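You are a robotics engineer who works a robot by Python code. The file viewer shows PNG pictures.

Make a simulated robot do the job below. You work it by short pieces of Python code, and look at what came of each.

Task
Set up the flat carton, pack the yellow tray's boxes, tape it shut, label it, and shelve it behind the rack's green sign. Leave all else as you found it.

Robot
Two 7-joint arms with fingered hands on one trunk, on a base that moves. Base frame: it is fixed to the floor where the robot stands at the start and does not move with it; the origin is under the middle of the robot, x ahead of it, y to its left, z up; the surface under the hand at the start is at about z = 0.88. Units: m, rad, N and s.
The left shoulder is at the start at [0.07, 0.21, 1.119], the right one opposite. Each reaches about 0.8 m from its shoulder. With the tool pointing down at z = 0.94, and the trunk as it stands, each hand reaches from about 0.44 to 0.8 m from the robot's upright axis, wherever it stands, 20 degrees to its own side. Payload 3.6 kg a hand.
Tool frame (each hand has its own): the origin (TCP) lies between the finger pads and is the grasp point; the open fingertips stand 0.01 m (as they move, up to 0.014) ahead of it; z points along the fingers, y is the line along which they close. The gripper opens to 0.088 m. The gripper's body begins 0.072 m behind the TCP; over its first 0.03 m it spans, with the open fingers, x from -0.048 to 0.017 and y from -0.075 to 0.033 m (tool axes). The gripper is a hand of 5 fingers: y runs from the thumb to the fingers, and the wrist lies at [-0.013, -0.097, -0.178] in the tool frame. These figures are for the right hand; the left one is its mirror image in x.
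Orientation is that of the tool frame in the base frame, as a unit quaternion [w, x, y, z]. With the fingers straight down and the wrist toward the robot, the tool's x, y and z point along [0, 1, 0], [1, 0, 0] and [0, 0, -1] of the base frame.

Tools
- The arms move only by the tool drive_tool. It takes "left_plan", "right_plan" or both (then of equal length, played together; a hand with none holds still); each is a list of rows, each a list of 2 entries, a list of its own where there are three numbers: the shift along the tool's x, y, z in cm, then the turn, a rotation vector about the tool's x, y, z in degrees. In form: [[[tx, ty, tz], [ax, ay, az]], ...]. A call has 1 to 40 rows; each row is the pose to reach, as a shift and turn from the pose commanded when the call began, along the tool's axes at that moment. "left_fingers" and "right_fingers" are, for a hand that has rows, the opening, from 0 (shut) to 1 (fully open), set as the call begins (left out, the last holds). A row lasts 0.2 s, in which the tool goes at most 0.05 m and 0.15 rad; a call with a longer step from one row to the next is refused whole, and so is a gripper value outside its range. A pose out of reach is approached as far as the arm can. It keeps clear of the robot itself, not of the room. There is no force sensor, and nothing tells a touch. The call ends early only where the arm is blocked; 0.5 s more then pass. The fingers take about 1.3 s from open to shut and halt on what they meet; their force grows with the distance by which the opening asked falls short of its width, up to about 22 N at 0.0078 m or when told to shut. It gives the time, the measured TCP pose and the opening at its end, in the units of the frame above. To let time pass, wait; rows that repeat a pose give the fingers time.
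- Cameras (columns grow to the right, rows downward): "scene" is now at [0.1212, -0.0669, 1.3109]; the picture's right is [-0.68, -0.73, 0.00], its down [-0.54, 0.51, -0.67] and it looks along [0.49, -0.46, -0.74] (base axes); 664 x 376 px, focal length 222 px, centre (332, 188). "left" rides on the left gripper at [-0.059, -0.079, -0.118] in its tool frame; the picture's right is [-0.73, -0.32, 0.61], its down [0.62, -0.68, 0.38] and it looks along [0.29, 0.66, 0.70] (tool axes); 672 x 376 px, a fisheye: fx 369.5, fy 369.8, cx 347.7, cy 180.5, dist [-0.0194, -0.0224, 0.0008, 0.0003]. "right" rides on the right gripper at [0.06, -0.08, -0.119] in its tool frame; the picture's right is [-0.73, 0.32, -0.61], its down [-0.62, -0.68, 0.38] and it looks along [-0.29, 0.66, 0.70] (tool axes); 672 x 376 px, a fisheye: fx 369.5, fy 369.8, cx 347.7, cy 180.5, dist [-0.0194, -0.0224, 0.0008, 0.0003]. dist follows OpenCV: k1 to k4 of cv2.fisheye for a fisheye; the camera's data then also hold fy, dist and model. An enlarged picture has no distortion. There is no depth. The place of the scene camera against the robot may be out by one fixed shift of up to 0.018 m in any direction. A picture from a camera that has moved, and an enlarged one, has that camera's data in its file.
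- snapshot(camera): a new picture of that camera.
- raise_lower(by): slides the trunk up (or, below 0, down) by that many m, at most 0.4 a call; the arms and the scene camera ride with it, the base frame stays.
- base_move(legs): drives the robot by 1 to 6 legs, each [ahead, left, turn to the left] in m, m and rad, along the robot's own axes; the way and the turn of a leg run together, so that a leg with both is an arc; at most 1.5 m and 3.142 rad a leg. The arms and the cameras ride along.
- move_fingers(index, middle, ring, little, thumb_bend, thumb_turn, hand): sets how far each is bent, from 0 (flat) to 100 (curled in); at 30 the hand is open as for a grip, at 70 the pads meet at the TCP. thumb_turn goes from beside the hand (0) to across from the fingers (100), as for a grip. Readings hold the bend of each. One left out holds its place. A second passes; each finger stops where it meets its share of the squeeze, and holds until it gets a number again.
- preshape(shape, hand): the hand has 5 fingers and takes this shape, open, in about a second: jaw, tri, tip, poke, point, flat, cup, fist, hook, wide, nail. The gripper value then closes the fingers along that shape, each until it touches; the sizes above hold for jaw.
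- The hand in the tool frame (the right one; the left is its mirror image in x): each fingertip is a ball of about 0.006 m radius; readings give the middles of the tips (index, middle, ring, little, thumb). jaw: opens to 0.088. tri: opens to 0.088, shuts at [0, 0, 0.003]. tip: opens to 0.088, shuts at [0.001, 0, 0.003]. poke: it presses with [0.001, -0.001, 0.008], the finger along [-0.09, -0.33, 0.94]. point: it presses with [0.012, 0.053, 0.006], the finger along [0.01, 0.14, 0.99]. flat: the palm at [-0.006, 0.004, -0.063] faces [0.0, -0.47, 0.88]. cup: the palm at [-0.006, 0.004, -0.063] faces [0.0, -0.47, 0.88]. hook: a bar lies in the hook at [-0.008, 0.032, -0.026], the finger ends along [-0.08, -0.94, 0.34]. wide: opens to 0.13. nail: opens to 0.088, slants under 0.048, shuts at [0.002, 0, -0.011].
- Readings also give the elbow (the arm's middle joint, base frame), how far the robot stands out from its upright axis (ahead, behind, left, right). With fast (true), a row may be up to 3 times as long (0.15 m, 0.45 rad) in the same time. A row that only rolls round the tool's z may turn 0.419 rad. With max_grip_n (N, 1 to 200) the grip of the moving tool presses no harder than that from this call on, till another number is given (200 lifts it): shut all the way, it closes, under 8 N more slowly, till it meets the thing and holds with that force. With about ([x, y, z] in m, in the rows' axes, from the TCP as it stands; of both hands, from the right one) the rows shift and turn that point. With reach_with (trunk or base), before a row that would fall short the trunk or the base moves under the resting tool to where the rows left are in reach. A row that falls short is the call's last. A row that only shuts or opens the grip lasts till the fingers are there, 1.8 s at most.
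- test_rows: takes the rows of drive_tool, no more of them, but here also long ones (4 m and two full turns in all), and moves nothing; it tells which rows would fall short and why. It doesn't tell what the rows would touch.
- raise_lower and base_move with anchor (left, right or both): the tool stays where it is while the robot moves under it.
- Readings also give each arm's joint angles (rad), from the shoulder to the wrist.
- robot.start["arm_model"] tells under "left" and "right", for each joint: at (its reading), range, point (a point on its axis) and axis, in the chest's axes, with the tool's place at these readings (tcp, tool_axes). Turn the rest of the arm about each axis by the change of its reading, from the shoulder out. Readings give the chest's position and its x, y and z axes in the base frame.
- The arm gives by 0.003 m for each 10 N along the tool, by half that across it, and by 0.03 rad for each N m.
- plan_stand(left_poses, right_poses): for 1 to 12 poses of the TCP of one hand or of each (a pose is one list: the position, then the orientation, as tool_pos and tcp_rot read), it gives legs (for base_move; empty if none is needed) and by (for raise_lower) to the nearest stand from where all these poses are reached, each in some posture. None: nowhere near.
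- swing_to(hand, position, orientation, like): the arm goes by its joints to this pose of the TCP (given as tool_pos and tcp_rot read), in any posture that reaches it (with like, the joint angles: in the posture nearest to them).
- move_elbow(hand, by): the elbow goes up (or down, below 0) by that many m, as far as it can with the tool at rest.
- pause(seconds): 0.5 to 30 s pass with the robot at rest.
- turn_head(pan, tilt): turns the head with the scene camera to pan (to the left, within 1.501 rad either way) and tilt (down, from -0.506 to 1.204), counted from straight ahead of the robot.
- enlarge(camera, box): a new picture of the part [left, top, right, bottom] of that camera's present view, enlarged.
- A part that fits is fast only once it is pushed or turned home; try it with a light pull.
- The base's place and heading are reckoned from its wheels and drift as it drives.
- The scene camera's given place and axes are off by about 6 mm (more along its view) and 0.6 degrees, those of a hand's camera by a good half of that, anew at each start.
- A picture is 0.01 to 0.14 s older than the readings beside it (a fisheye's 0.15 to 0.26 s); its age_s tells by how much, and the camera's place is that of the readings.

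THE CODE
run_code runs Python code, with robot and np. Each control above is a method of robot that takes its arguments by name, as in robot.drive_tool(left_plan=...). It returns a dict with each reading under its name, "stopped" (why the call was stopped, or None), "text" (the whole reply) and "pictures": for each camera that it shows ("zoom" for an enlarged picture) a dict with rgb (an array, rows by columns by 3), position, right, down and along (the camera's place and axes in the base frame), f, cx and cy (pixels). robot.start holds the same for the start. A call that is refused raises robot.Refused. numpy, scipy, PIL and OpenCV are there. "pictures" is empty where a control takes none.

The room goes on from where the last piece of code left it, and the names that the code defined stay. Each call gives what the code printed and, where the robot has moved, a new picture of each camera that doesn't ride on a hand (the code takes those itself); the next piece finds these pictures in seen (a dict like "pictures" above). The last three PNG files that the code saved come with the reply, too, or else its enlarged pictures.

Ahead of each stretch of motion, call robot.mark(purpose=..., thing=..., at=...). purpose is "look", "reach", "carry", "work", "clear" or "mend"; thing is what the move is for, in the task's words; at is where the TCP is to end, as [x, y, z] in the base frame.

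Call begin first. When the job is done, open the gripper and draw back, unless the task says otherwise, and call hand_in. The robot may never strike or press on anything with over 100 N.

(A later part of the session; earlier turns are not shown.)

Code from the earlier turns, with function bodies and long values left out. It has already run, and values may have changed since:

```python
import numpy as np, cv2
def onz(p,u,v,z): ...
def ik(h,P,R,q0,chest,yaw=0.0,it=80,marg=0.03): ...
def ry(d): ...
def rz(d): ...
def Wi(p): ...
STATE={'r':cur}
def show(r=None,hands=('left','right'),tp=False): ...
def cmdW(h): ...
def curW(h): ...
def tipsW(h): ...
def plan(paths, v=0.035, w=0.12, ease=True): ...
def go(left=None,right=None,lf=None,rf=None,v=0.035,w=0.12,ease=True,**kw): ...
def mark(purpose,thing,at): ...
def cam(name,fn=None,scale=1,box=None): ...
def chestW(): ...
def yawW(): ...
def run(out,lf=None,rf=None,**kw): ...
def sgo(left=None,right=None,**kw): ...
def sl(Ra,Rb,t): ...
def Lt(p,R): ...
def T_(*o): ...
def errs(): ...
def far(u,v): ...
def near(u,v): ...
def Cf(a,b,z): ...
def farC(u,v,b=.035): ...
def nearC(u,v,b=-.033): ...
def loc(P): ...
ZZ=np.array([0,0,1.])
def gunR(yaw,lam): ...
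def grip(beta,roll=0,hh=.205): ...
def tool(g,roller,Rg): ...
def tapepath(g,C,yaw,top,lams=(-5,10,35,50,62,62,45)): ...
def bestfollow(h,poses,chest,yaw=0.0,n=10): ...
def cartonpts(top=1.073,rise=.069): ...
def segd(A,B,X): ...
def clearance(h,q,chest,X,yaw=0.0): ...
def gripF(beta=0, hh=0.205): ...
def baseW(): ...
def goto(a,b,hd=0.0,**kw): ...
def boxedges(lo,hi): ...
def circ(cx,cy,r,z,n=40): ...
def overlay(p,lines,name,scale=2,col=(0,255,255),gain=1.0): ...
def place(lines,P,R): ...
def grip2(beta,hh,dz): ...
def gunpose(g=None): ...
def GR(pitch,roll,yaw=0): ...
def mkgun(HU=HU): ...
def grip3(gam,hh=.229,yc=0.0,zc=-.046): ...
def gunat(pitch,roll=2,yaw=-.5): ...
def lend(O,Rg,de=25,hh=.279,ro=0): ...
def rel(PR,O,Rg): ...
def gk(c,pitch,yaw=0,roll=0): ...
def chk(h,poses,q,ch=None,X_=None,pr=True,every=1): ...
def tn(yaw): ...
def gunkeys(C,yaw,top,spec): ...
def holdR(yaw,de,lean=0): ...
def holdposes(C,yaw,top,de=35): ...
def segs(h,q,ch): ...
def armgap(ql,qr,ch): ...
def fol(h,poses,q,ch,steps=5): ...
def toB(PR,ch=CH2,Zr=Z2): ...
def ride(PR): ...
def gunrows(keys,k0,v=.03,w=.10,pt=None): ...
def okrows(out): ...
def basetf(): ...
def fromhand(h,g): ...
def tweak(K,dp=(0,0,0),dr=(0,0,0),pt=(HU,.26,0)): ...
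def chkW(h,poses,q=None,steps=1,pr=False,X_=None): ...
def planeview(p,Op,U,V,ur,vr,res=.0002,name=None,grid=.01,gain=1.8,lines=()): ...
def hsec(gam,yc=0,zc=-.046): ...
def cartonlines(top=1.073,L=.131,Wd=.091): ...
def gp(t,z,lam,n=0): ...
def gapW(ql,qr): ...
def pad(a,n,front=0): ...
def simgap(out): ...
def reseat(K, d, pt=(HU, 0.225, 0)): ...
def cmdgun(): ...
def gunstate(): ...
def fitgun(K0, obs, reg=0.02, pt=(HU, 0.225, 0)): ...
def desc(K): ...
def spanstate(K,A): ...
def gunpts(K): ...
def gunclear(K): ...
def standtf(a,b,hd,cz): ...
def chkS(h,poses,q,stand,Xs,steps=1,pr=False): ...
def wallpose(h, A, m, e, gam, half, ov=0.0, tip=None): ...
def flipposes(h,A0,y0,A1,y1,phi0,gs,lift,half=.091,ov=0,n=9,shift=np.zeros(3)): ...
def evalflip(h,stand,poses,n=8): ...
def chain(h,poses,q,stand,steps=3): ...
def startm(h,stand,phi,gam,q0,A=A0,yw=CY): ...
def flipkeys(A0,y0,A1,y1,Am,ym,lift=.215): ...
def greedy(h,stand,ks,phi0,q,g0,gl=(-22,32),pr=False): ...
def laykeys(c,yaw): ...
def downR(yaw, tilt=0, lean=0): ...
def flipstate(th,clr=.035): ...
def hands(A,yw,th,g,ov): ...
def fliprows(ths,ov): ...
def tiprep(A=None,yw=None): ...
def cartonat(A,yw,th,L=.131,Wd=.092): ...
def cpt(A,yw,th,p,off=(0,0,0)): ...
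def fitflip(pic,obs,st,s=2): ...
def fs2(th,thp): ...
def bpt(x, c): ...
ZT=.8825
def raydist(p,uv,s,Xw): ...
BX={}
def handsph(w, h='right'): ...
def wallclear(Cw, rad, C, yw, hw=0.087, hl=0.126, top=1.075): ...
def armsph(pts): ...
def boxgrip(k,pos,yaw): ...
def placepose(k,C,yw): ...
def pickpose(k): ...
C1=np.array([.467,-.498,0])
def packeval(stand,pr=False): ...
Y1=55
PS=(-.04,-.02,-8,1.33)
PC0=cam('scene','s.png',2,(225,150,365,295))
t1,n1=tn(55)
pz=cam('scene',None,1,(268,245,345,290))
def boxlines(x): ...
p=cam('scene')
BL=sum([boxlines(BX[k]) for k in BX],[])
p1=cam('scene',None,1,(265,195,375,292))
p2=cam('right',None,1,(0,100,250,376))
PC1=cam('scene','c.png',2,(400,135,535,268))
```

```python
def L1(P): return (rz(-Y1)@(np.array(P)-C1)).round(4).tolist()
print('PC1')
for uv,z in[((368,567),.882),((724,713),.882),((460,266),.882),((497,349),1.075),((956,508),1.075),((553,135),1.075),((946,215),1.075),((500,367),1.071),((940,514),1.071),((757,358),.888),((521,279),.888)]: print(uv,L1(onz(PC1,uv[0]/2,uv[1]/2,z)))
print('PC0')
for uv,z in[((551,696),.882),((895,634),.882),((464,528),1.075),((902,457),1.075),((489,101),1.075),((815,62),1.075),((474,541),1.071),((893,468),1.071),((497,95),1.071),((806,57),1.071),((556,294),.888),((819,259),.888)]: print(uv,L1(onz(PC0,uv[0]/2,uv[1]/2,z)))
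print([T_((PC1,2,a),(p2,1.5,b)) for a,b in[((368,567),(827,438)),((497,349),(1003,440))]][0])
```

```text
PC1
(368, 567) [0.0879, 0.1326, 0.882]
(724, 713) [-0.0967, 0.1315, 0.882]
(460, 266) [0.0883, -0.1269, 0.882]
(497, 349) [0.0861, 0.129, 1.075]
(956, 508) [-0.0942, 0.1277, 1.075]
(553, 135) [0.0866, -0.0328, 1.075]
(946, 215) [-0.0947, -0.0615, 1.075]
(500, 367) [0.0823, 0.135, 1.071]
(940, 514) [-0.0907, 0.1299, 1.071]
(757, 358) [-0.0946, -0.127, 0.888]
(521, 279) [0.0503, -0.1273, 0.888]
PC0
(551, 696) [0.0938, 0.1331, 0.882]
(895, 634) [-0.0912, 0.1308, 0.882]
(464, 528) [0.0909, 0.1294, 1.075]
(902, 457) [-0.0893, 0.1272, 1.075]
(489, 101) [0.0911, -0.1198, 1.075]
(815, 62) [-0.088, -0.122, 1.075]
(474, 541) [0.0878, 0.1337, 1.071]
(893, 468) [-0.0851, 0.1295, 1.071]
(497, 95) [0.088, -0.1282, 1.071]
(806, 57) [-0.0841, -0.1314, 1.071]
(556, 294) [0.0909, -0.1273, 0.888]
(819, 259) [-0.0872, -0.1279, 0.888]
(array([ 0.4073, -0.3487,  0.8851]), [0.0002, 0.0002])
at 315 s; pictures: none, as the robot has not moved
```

```python
t1,n1=tn(Y1); C1=C1-.004*n1+.0025*t1
X=np.array([C1+rz(Y1)@np.array([a,b,z]) for a in np.linspace(-.092,.092,6) for b in np.linspace(-.132,.132,8) for z in(.95,1.02,1.075)])
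#  x, y, floor z, pick tilt, lean, offset, place tilt
PK={'NAIL':(.036,.065,.8885,6,15,-.005,6),'CLIP':(-.045,.065,.8885,6,-6,.010,6),'BRACKET':(.039,-.012,.8865,8,15,-.005,13),'RIVET':(-.046,-.012,.8865,8,-6,.011,13),'HOOK':(.031,-.010,.923,6,11,-.003,6),'WASHER':(-.044,-.010,.917,6,-4,.009,6)}
def boxgrip(k,pos,yaw,extra=0):
    x,y,zf,tilt,lean,off,_=PK[k]; H=BX[k][5]; E=np.array([BX[k][4]/2,0,0]); Rb=rz(yaw)@ry(extra)
    return np.array(pos)+rz(yaw)@E+Rb@(np.array([0,off,max(H-.010,.019)])-E),Rb@downR(0,tilt,lean)
def placepose(k,C,yw):
    x,y,zf=PK[k][:3]; t,nn=tn(yw); return boxgrip(k,C+x*nn-y*t+[0,0,zf],yw-90,PK[k][6]-PK[k][3])
def pickpose(k): b=BX[k]; return boxgrip(k,[b[0]-.0005,b[1]+.001,ZT],b[2])
def up(PR,dz): return PR[0]+[0,0,dz],PR[1]
def atz(PR,z): return PR[0]*[1,1,0]+[0,0,z],PR[1]
for k in PK:
    P,R=placepose(k,C1,Y1); Cs,rad=handsph(BX[k][4]+.01); a=pickpose(k); Cs2,rad2=handsph(BX[k][4]+.016)
    print(k,np.min([wallclear(P+[0,0,dz]+Cs@R.T,rad,C1,Y1,hw=.088,hl=.128) for dz in np.arange(0,.2,.01)],0).round(3),'tips over tray',((a[0]+Cs2@a[1].T)[:,2]-rad2-ZT).min().round(4))
k='NAIL'; a=pickpose(k)
mark('reach','box NAIL',a[0])
sgo(right=[(a[0]+[-.01,-.04,.12],sl(cmdW('right')[1],a[1],.8)),up(a,.045)],rf=(BX[k][4]+.018)/.088,v=[.045,.03]); show(hands=('right',),tp=True)
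def handlines(P,R,w,h='right'):
    Cs,rad=handsph(w,h); th=np.linspace(0,2*np.pi,16); return [P+R@c+r*np.c_[np.cos(th),np.sin(th),0*th] for c,r in zip(Cs,rad)]
pl=cam('left',None,1,(380,90,560,300)); overlay(pl,boxlines(BX[k])+[np.array([t,t-[0,0,.045]]) for t in tipsW('right')],'l.png',1.3,gain=1.3)
pr=cam('right'); overlay(pr,boxlines(BX[k])+[np.array([t,t-[0,0,.045]]) for t in tipsW('right')],'r.png',1.5,gain=1.3)
```

```text
NAIL [0.01  0.011 0.068 0.011] tips over tray 0.0025
CLIP [0.025 0.011 0.07  0.01 ] tips over tray 0.0089
BRACKET [0.008 0.018 0.02  0.081] tips over tray 0.0064
RIVET [0.025 0.01  0.022 0.082] tips over tray 0.0044
HOOK [0.009 0.035 0.019 0.085] tips over tray 0.008
WASHER [0.03  0.009 0.015 0.086] tips over tray 0.0044
t 317.7 stopped None base [-0.0405, -0.0187, -0.195] chest [-0.0355 -0.0205  1.33  ]
right W [0.5183 0.0228 0.951 ] err mm [-0.6  2.9  2.9] deg [-0.1  0.2  0.1] w 0.0623 bend [41.0, 42.0, 41.0, 42.0, 42.0, 99.0] q [1.115, 0.087, -1.58, 1.25, 0.702, -0.955, 1.346] elb [ 0.28 -0.27  1.2 ]
  tips [[0.5549, 0.0285, 0.9457], [0.5551, 0.0146, 0.9421], [0.5547, 0.0008, 0.9413], [0.5572, -0.0144, 0.948], [0.4808, 0.0238, 0.9523]]
at 319 s; pictures: scene, l.png, r.png
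```

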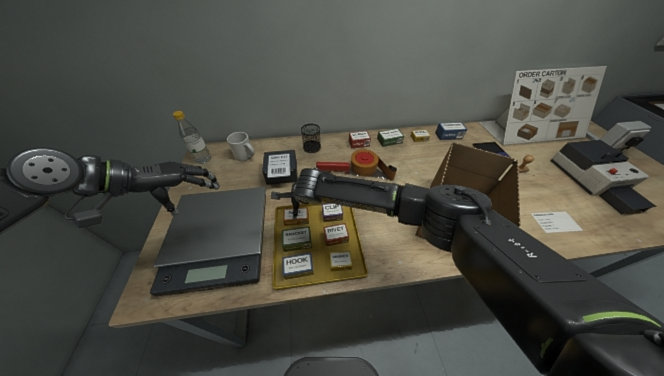

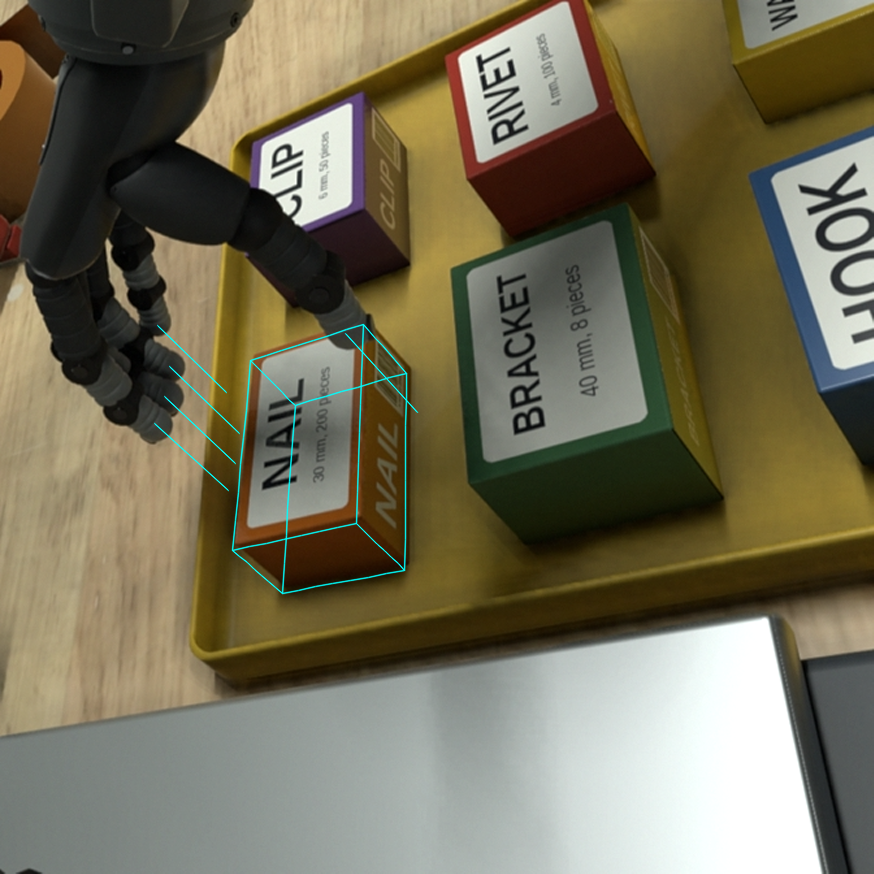

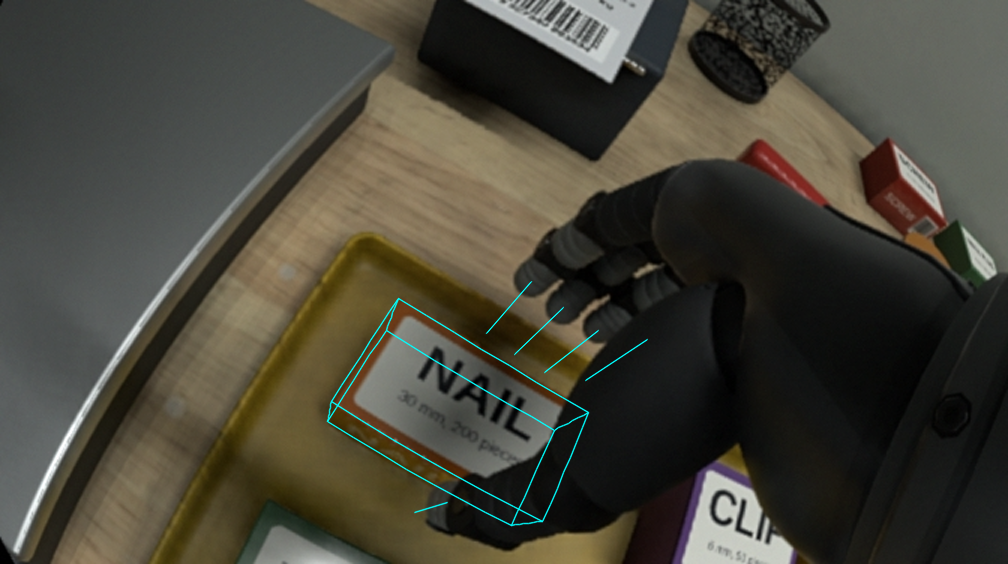

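```python
def grab(k,da=0):
    a=pickpose(k); a=(a[0]+[da,0,0],a[1])
    go(right=[up(a,.012),a],v=[.025,.01])
    a2=pickpose(k)
    run({'right':[a2]},rf=0.0); r=STATE['r']; print(k,'width',r['right_width'],'want',round(BX[k][4],4),'bend',r['right_bend'],'err',((curW('right')[0]-a2[0])*1000).round(1))
    return abs(r['right_width']-BX[k][4])<.007
def carrykeys(k):
    a=pickpose(k); b=placepose(k,C1,Y1); d=b[0]-a[0]
    m1=a[0]+d*.25; m1[2]=1.045; m2=a[0]*[1,1,0]+d*[1,1,0]*.55+[0,0,1.112]
    return [up(a,.02),up(a,.055),(m1,sl(a[1],b[1],.25)),(m2,sl(a[1],b[1],.6)),atz(b,1.122)],[.015,.03,.045,.045,.04]
def boxinhand(k,PR):
    a=pickpose(k); return [PR[0]+((L-a[0])@a[1])@PR[1].T for L in boxlines(BX[k])]
def carry(k,doit=True):
    ks,v=carrykeys(k); out=plan({'right':ks},v,.12)
    cl=min(wallclear(np.vstack(boxinhand(k,pr_)),0,C1,Y1).min() for pr_ in out['right']); Cs,rad=handsph(BX[k][4])
    ch=min(wallclear(P+Cs@R.T,rad,C1,Y1).min() for P,R in out['right']); print('rows',len(out['right']),'clear',round(cl,3),round(ch,3))
    if cl>.01 and ch>.01 and okrows(out) and doit: run(out); return True
    return False
k='NAIL'
if grab(k,-.002):
    mark('carry','box NAIL',placepose(k,C1,Y1)[0]); carry(k); show(hands=('right',))
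    pr=cam('right'); overlay(pr,boxinhand(k,curW('right'))+cartonat(np.array([C1[0],C1[1],.946]),Y1,180),'r.png',2,gain=1.4)
```

```text
NAIL width 0.0368 want 0.0443 bend [52.0, 53.0, 54.0, 56.0, 55.0, 100.0] err [-0.3  3.4 -0.9]
at 323 s; pictures: scene
```

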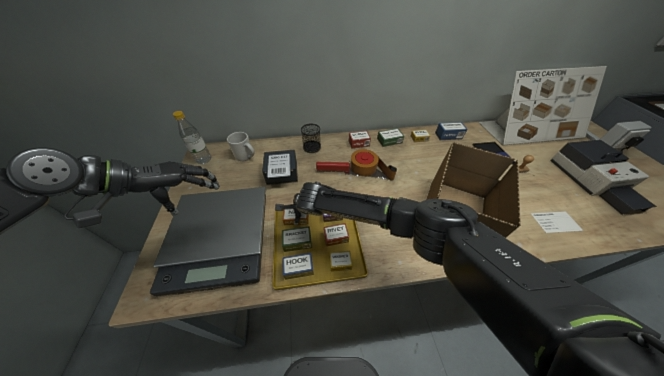

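```python
show(hands=('right',),tp=True)
pl=cam('left',None,1,(400,130,520,270)); overlay(pl,boxlines(BX[k]),'l.png',1.3,gain=1.3)
pr=cam('right'); overlay(pr,boxlines(BX[k]),'r.png',1.5,gain=1.3)
```

```text
t 323.4 stopped None base [-0.0405, -0.0187, -0.195] chest [-0.0362 -0.0214  1.3311]
right W [0.5186 0.0232 0.9022] err mm [-0.3  3.4 -0.9] deg [-0.1  0.2  0.1] w 0.0368 bend [52.0, 53.0, 54.0, 56.0, 55.0, 100.0] q [1.033, 0.04, -1.595, 1.108, 0.648, -0.85, 1.323] elb [ 0.27 -0.26  1.17]
  tips [[0.5442, 0.0292, 0.8976], [0.5436, 0.0146, 0.8933], [0.542, 0.0014, 0.8937], [0.5415, -0.0142, 0.9006], [0.492, 0.0242, 0.902]]
at 326 s; pictures: l.png, r.png
```

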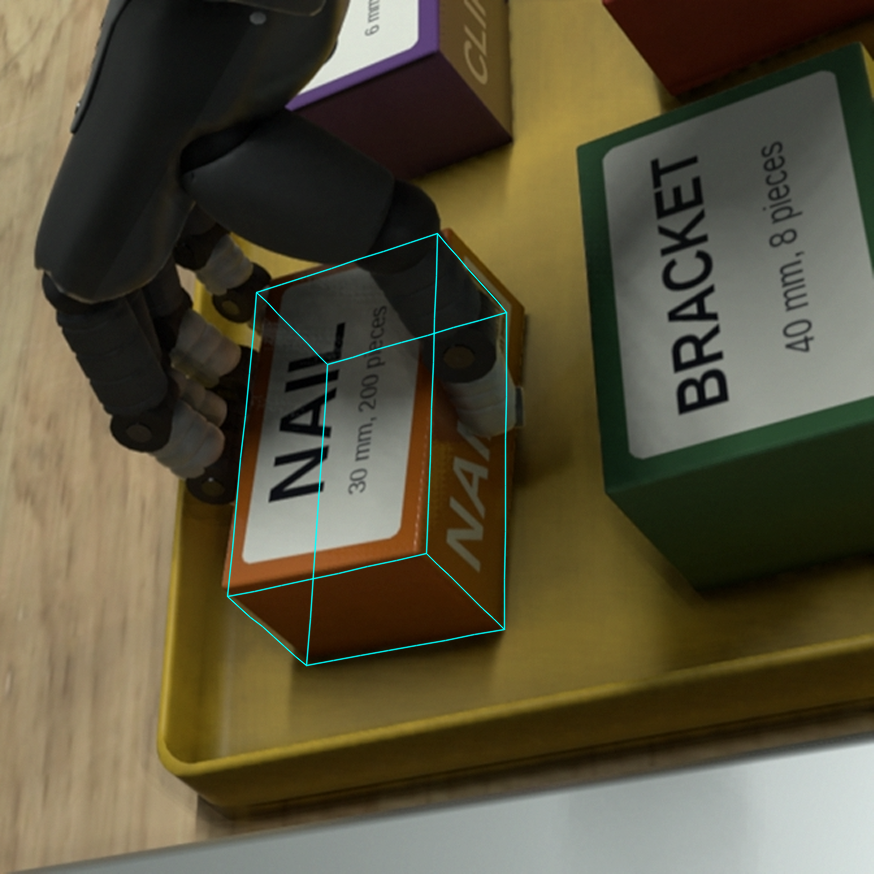

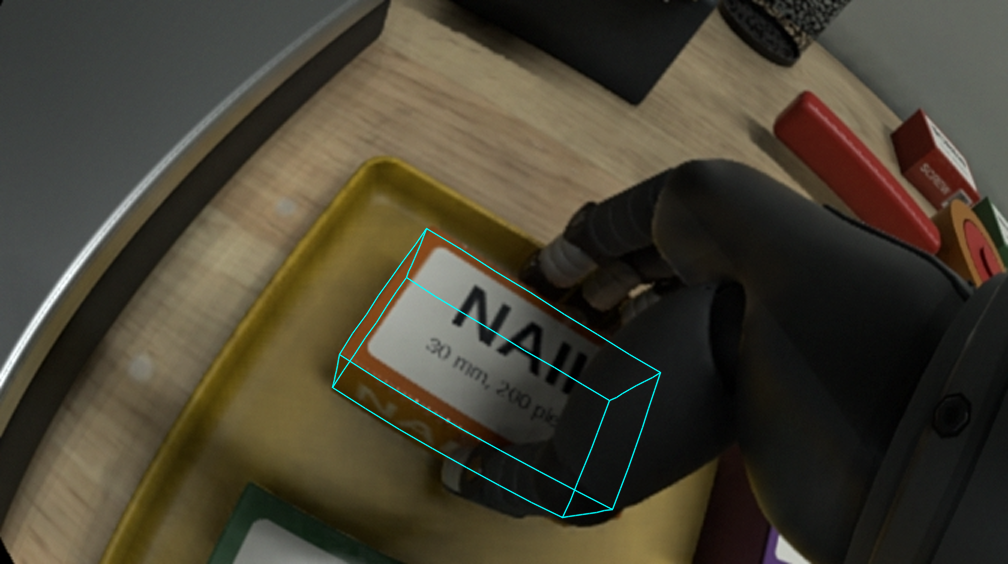

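```python
def grab(k,da=0):
    a=pickpose(k); a1=(a[0]+[da,0,0],a[1])
    go(right=[up(a1,.012),a1],v=[.025,.01])
    run({'right':[a1]},rf=0.0); r=STATE['r']; print(k,'width',r['right_width'],'want',round(BX[k][4],4),'bend',r['right_bend'],'err',((curW('right')[0]-a[0])*1000).round(1))
    return -.011<r['right_width']-BX[k][4]<.003
mark('carry','box NAIL',placepose(k,C1,Y1)[0]); carry(k); show(hands=('right',))
def cl1(): return cartonat(np.array([C1[0],C1[1],.946]),Y1,180,L=.129,Wd=.09)
pr=cam('right'); overlay(pr,boxinhand(k,curW('right'))+cl1(),'r.png',2,gain=1.4)
def armcheck(k):
    q=np.array(STATE['r']['right_joint angles']); b=placepose(k,C1,Y1); cs=[]
    for dz in(.15,.1,.05,0):
        q,e,pts=ik('right',*up(b,dz),q,chestW(),yawW()); cs.append(round(float(wallclear(*armsph(pts),C1,Y1).min()),3))
    print('forearm clearance',cs,'elbow',pts[3].round(2))
armcheck(k)
```

```text
rows 19 clear 0.024 0.029
t 331.6 stopped None base [-0.0405, -0.0187, -0.195] chest [-0.0352 -0.0232  1.3301]
right W [ 0.5338 -0.5107  1.1231] err mm [0.1 1.  1.1] deg [-0.   0.2  0. ] w 0.0338 bend [53.0, 53.0, 54.0, 57.0, 55.0, 100.0] q [1.326, 1.051, -1.285, 1.299, 1.243, -1.042, 0.824] elb [ 0.14 -0.52  1.29]
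forearm clearance [0.128, 0.084, 0.042, 0.01] elbow [ 0.17 -0.46  1.21]
at 332 s; pictures: scene, r.png
```

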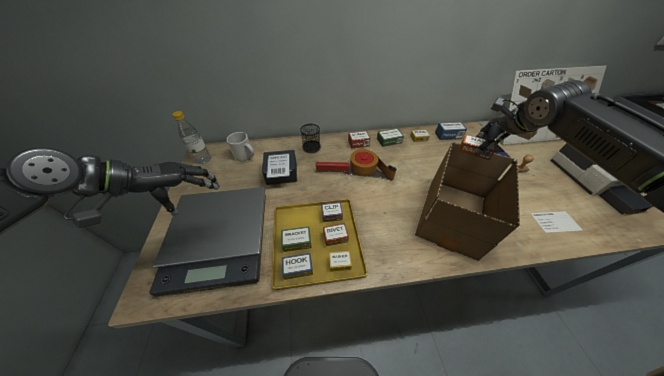

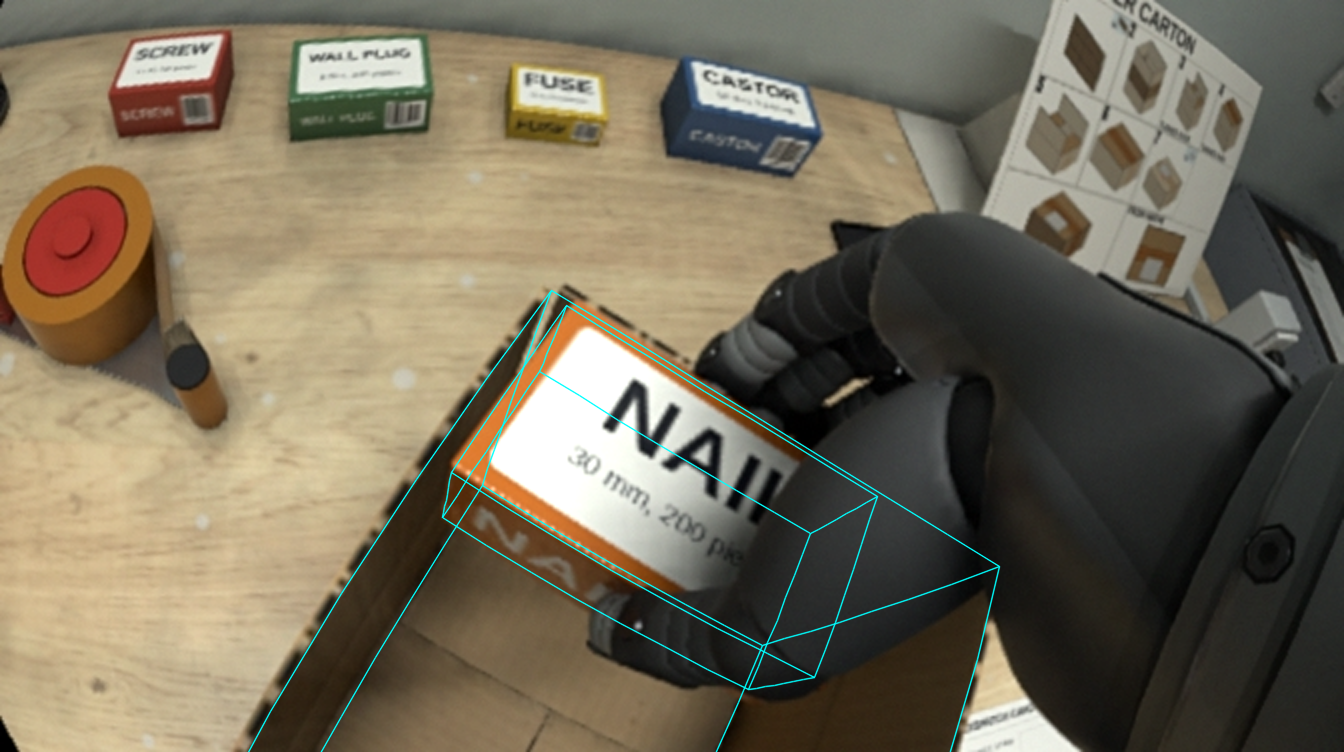

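```python
def lower(k,dz=0.0):
    b=up(placepose(k,C1,Y1),dz); go(right=[up(b,.03),up(b,.008),b],v=[.035,.018,.007]); print(k,'err',((curW('right')[0]-b[0])*1000).round(1),'elb',Wi(STATE['r']['right_elbow']).round(2))
lower(k); show(hands=('right',))
pr=cam('right'); overlay(pr,boxinhand(k,curW('right'))+cl1(),'r.png',1.5,gain=2.)
ps=cam('scene',None,1,(400,130,560,268)); overlay(ps,cl1(),'s.png',2,gain=1.4)
```

```text
NAIL err [ 0.4 -0.1 -1.3] elb [ 0.17 -0.47  1.21]
t 336.1 stopped None base [-0.0405, -0.0187, -0.195] chest [-0.0351 -0.0231  1.3299]
right W [ 0.534  -0.5118  0.9078] err mm [ 0.4 -0.1 -1.3] deg [-0.   0.2  0. ] w 0.0336 bend [53.0, 53.0, 55.0, 57.0, 55.0, 100.0] q [0.984, 0.812, -1.337, 0.88, 1.253, -0.578, 0.696] elb [ 0.17 -0.47  1.21]
at 337 s; pictures: scene, r.png, s.png
```

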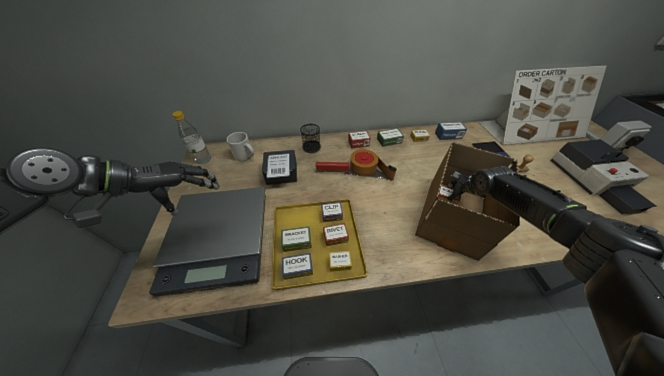

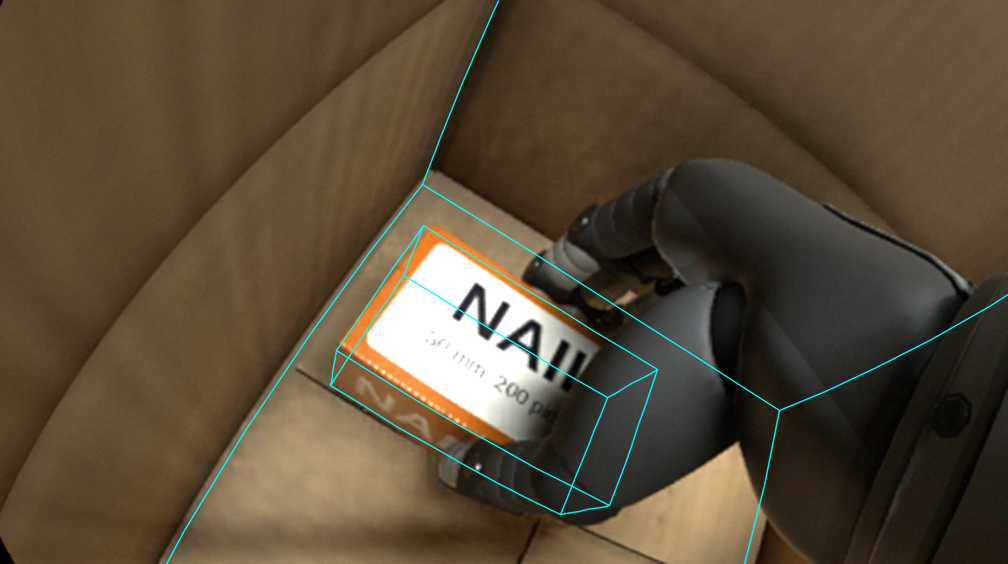

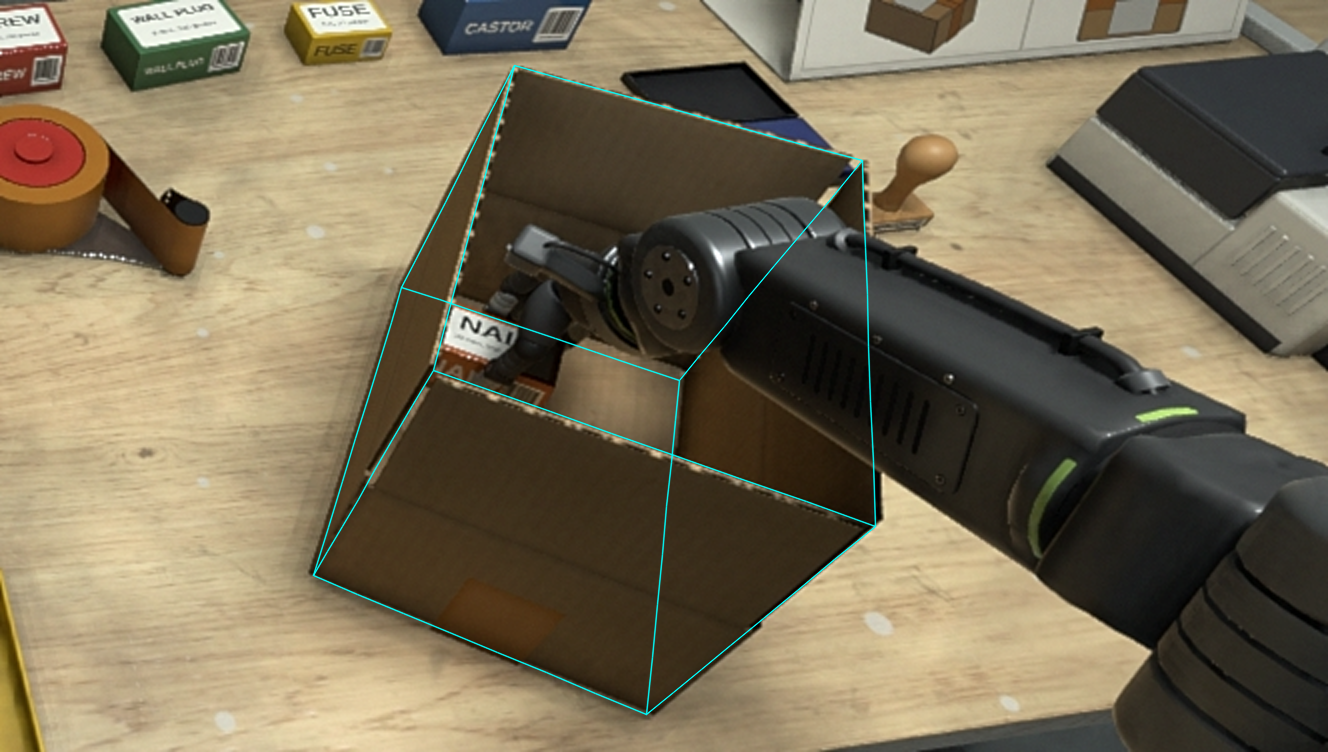

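```python
def fetch(kprev,k,op,da=0):
    b=cmdW('right'); a=pickpose(k); a=(a[0]+[da,0,0],a[1]); d=a[0]-b[0]
    ks=[up(b,.012),up(b,.06),atz(b,1.10),(b[0]*[1,1,0]+d*[1,1,0]*.42+[0,0,1.108],sl(b[1],a[1],.4)),(b[0]*[1,1,0]+d*[1,1,0]*.85+[0,0,1.03],sl(b[1],a[1],.85)),up(a,.055),up(a,.014),a]
    out=plan({'right':ks},[.01,.03,.045,.045,.045,.04,.025,.01],.12); Cs,rad=handsph(op)
    ch=min(wallclear(P+Cs@R.T,rad,C1,Y1,hw=.088,hl=.128).min() for P,R in out['right']); print('rows',len(out['right']),'clear',round(ch,3))
    assert ch>.003 and okrows(out)
    mark('clear','box '+kprev,atz(b,1.10)[0]); run({'right':[b]},rf=op/.088)
    mark('reach','box '+k,a[0]); run(out); return a
def close(k):
    a=cmdW('right'); run({'right':[a]},rf=0.0); r=STATE['r']; print(k,'width',r['right_width'],'want',round(BX[k][4],4),'bend',r['right_bend'],'err',((curW('right')[0]-pickpose(k)[0])*1000).round(1))
    return -.011<r['right_width']-BX[k][4]<.003
def look(k,box=(400,40,560,260)):
    pl=cam('left',None,1,box); overlay(pl,boxlines(BX[k]),'l.png',1.2,gain=1.3)
    pr=cam('right'); overlay(pr,boxlines(BX[k]),'r.png',1.5,gain=1.3)
k='CLIP'; fetch('NAIL',k,.063,-.0015); print(close(k)); show(hands=('right',),tp=True); look(k)
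ps=cam('scene',None,1,(400,130,560,268)); overlay(ps,cl1(),'s.png',1.5,gain=1.4)
```

```text
rows 26 clear 0.009
CLIP width 0.0483 want 0.049 bend [51.0, 50.0, 52.0, 45.0, 45.0, 99.0] err [-1.4  0.5  1.3]
True
t 348.3 stopped None base [-0.0405, -0.0187, -0.195] chest [-0.0354 -0.0204  1.3296]
right W [ 0.5191 -0.0852  0.9077] err mm [0.1 0.5 1.3] deg [ 0.1  0.1 -0.1] w 0.0483 bend [51.0, 50.0, 52.0, 45.0, 45.0, 99.0] q [1.18, 0.159, -1.775, 1.243, 0.679, -1.075, 1.262] elb [ 0.28 -0.3   1.21]
  tips [[0.5454, -0.0806, 0.9004], [0.5468, -0.0947, 0.9031], [0.5455, -0.1074, 0.9073], [0.5551, -0.1203, 0.9185], [0.4847, -0.0852, 0.9083]]
at 350 s; pictures: scene, l.png, r.png, s.png
```

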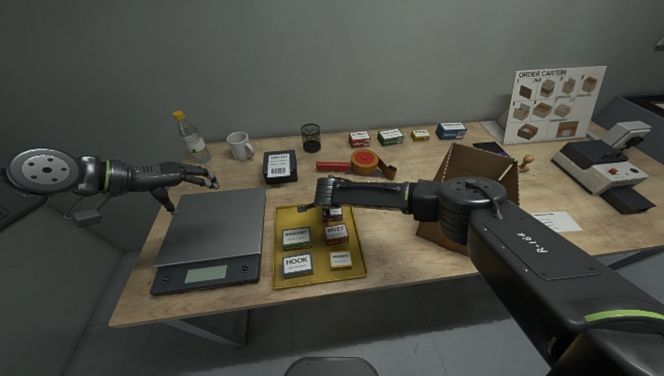

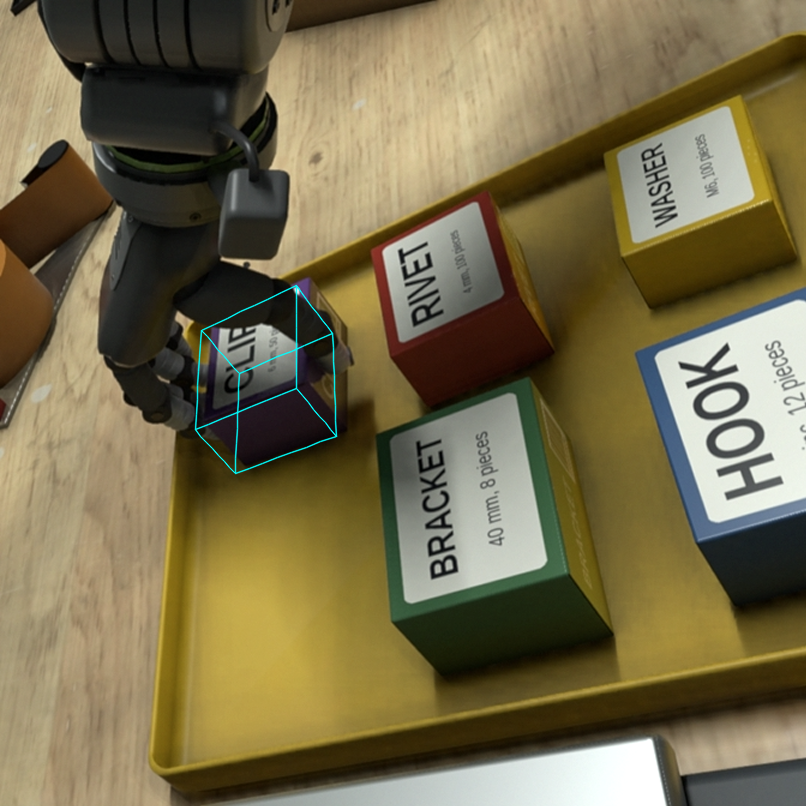

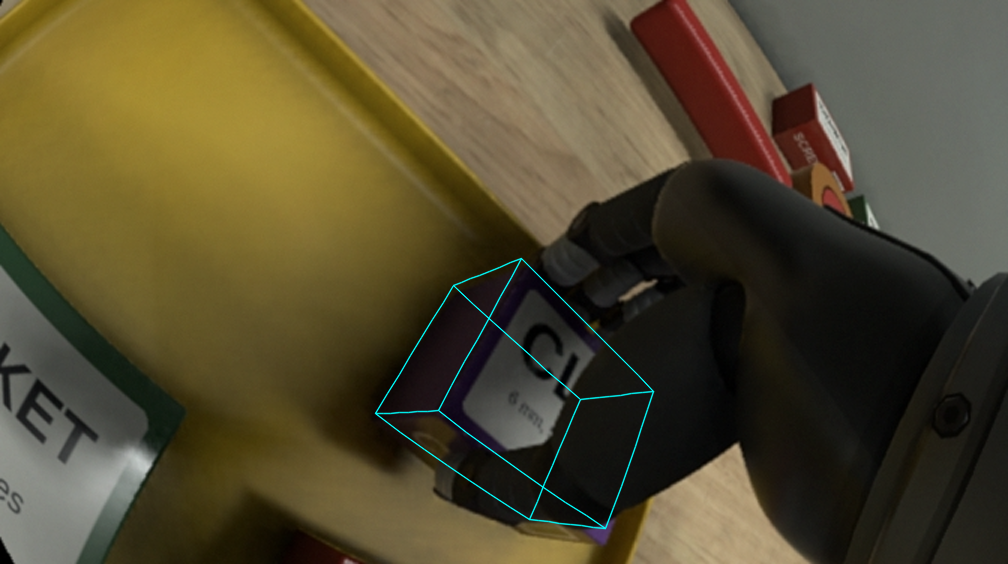

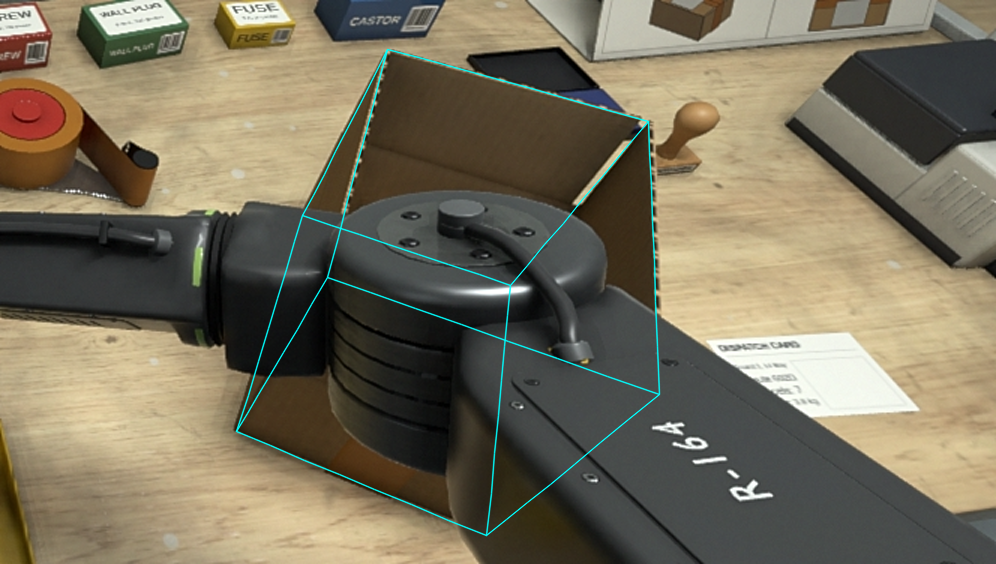

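```python
PK['CLIP']=(-.045,.068,.8885,6,-6,.010,6)
mark('carry','box CLIP',placepose(k,C1,Y1)[0]); carry(k); show(hands=('right',)); armcheck(k)
pr=cam('right'); overlay(pr,boxinhand(k,curW('right'))+cl1(),'r.png',2,gain=1.4)
ps=cam('scene',None,1,(440,110,560,190)); overlay(ps,boxinhand(k,curW('right')),'s.png',2,gain=1.4)
```

```text
rows 18 clear 0.015 0.029
t 354.6 stopped None base [-0.0405, -0.0187, -0.195] chest [-0.0357 -0.0217  1.3299]
right W [ 0.4997 -0.5675  1.1229] err mm [1.4 0.  0.9] deg [ 0.1  0.2 -0.1] w 0.0381 bend [52.0, 52.0, 53.0, 46.0, 55.0, 99.0] q [1.682, 1.044, -1.808, 1.274, 1.21, -1.121, 0.801] elb [ 0.15 -0.51  1.34]
forearm clearance [0.146, 0.102, 0.059, 0.022] elbow [ 0.19 -0.47  1.25]
at 356 s; pictures: scene, r.png, s.png
```

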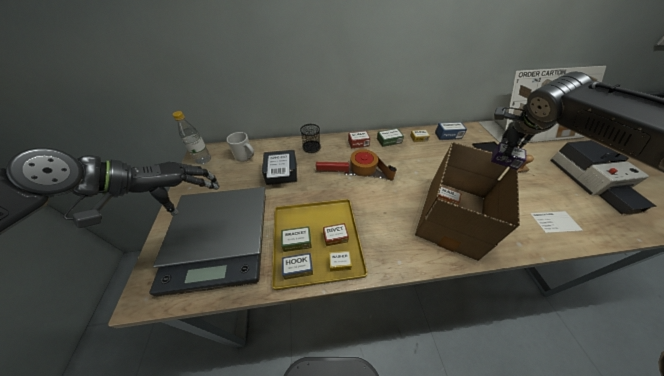

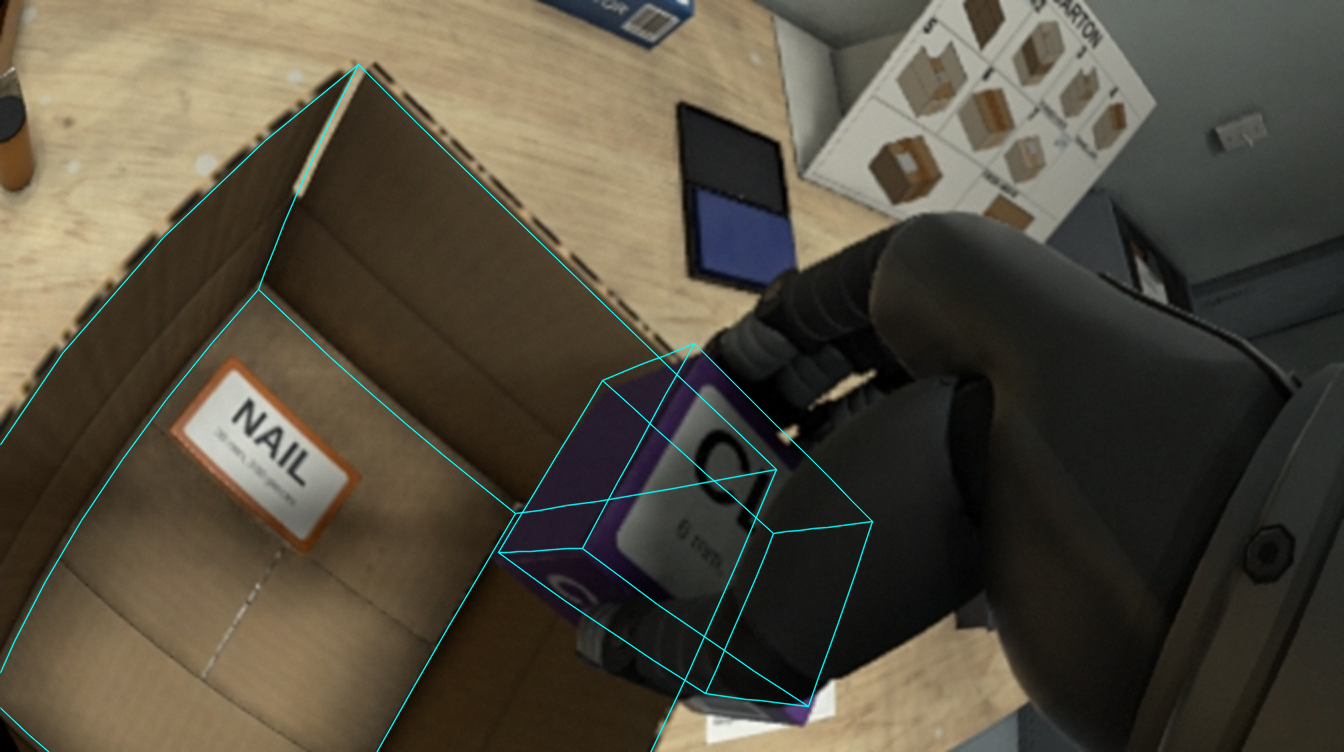

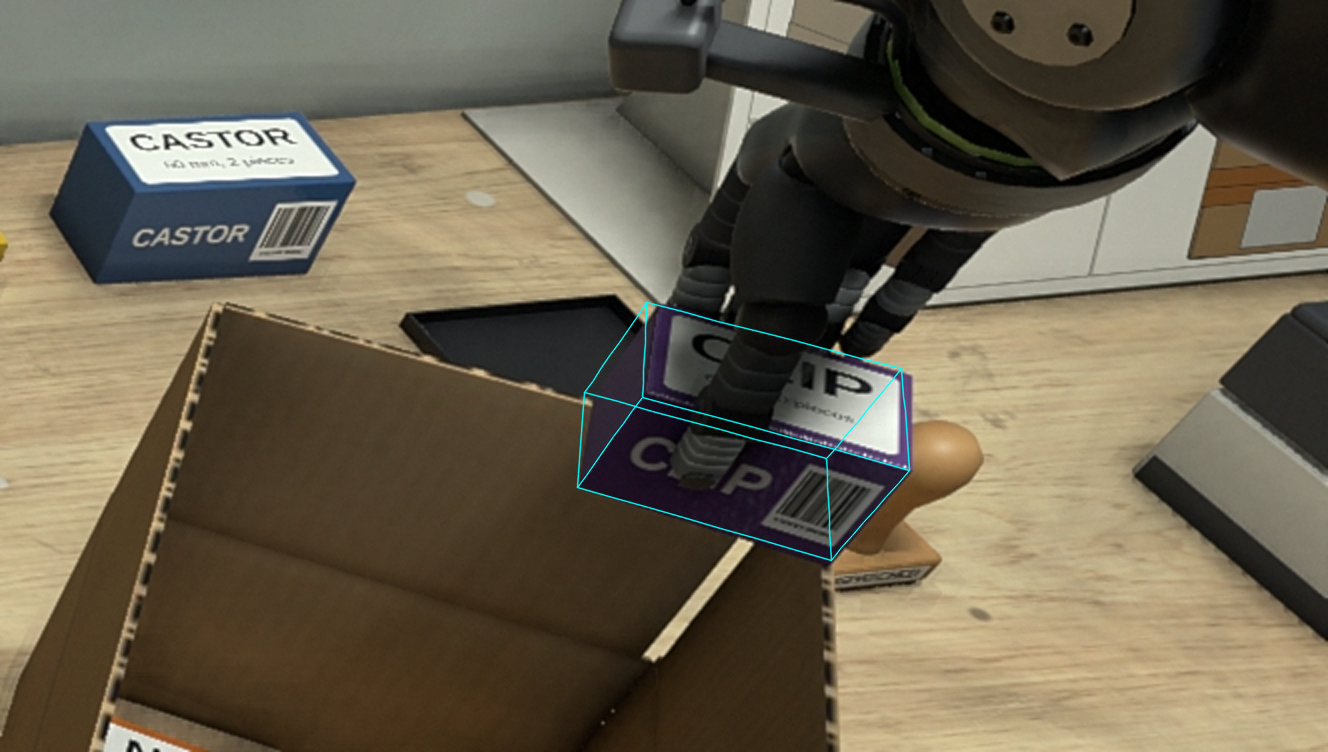

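```python
lower(k,-.0005); pr=cam('right'); overlay(pr,boxinhand(k,curW('right'))+cl1(),'r0.png',1.5,gain=2.)
e=curW('right')[0]-cmdW('right')[0]; assert np.abs(e).max()<.004
k='BRACKET'; fetch('CLIP',k,.0665,0); print(close(k)); show(hands=('right',),tp=True); look(k,(440,60,620,290))
```

```text
CLIP err [0.2 1.1 0.6] elb [ 0.19 -0.47  1.25]
rows 30 clear 0.005
BRACKET width 0.047 want 0.0547 bend [48.0, 48.0, 49.0, 52.0, 48.0, 99.0] err [-1.1  2.7  1.6]
True
t 371.2 stopped None base [-0.0405, -0.0187, -0.195] chest [-0.0354 -0.0197  1.3314]
right W [0.4341 0.0215 0.9105] err mm [-1.1  2.7  1.6] deg [0.1 0.2 0. ] w 0.047 bend [48.0, 48.0, 49.0, 52.0, 48.0, 99.0] q [1.166, 0.166, -1.859, 1.513, 0.618, -0.911, 1.663] elb [ 0.27 -0.3   1.2 ]
  tips [[0.4628, 0.0285, 0.9051], [0.4636, 0.0143, 0.901], [0.4649, 0.0005, 0.9003], [0.4642, -0.0138, 0.9071], [0.4018, 0.0209, 0.9122]]
at 372 s; pictures: scene, r0.png, l.png, r.png
```

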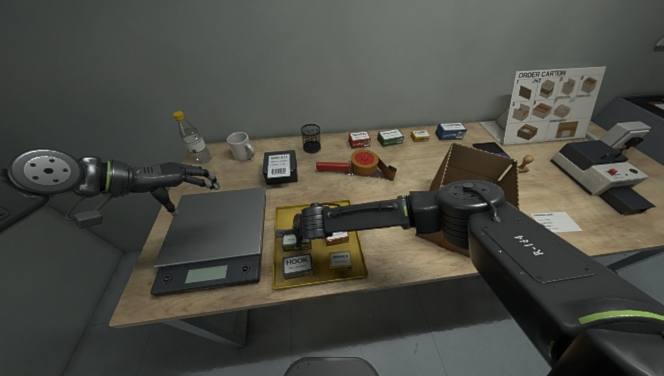

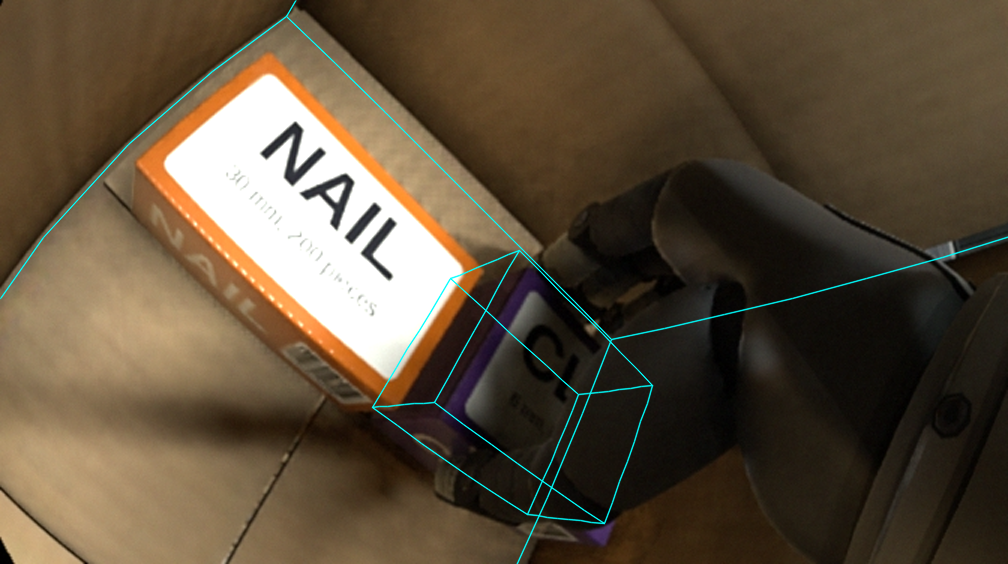

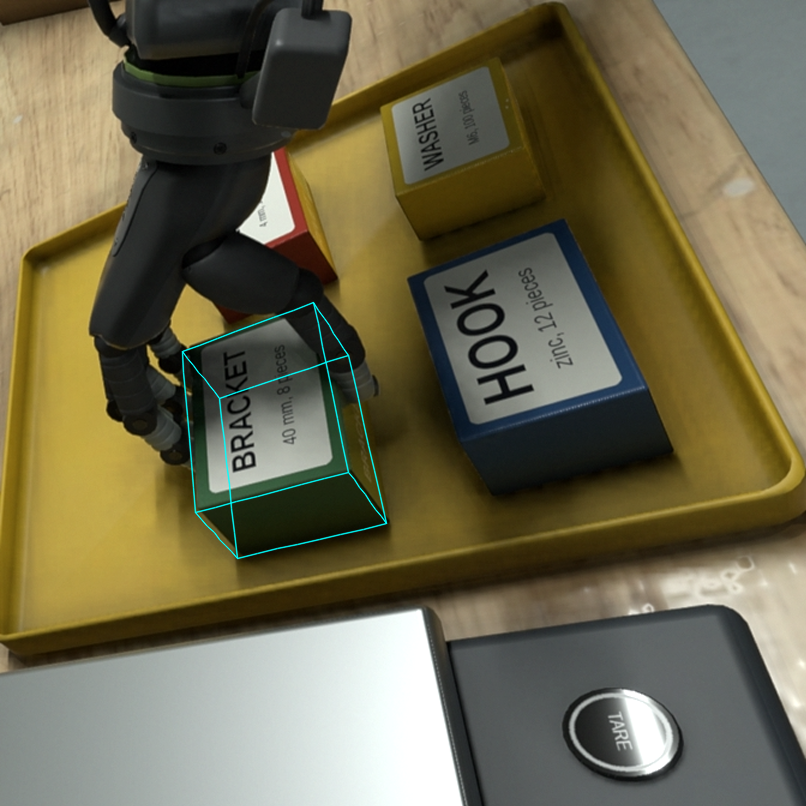

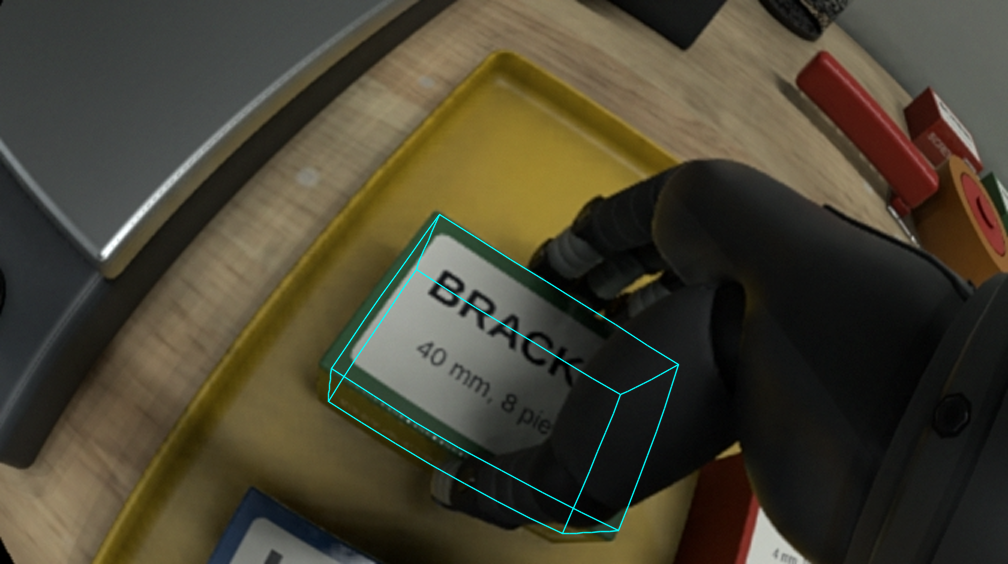

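```python
PK['BRACKET']=(.040,-.013,.8862,8,15,-.005,13)
mark('carry','box BRACKET',placepose(k,C1,Y1)[0]); carry(k); show(hands=('right',)); armcheck(k)
pr=cam('right'); overlay(pr,boxinhand(k,curW('right'))+cl1()+boxinhand(k,placepose(k,C1,Y1)),'r.png',2,gain=1.5)
```

```text
rows 18 clear 0.016 0.024
t 377.0 stopped None base [-0.0405, -0.0187, -0.195] chest [-0.0358 -0.023   1.3327]
right W [ 0.474  -0.4672  1.1231] err mm [-0.1 -2.1  1.1] deg [-0.2  0.1 -0.1] w 0.0435 bend [48.0, 48.0, 49.0, 53.0, 54.0, 100.0] q [1.567, 1.199, -1.635, 1.599, 1.368, -1.052, 1.016] elb [ 0.1  -0.53  1.33]
forearm clearance [0.144, 0.1, 0.056, 0.015] elbow [ 0.15 -0.5   1.26]
at 377 s; pictures: scene, r.png
```

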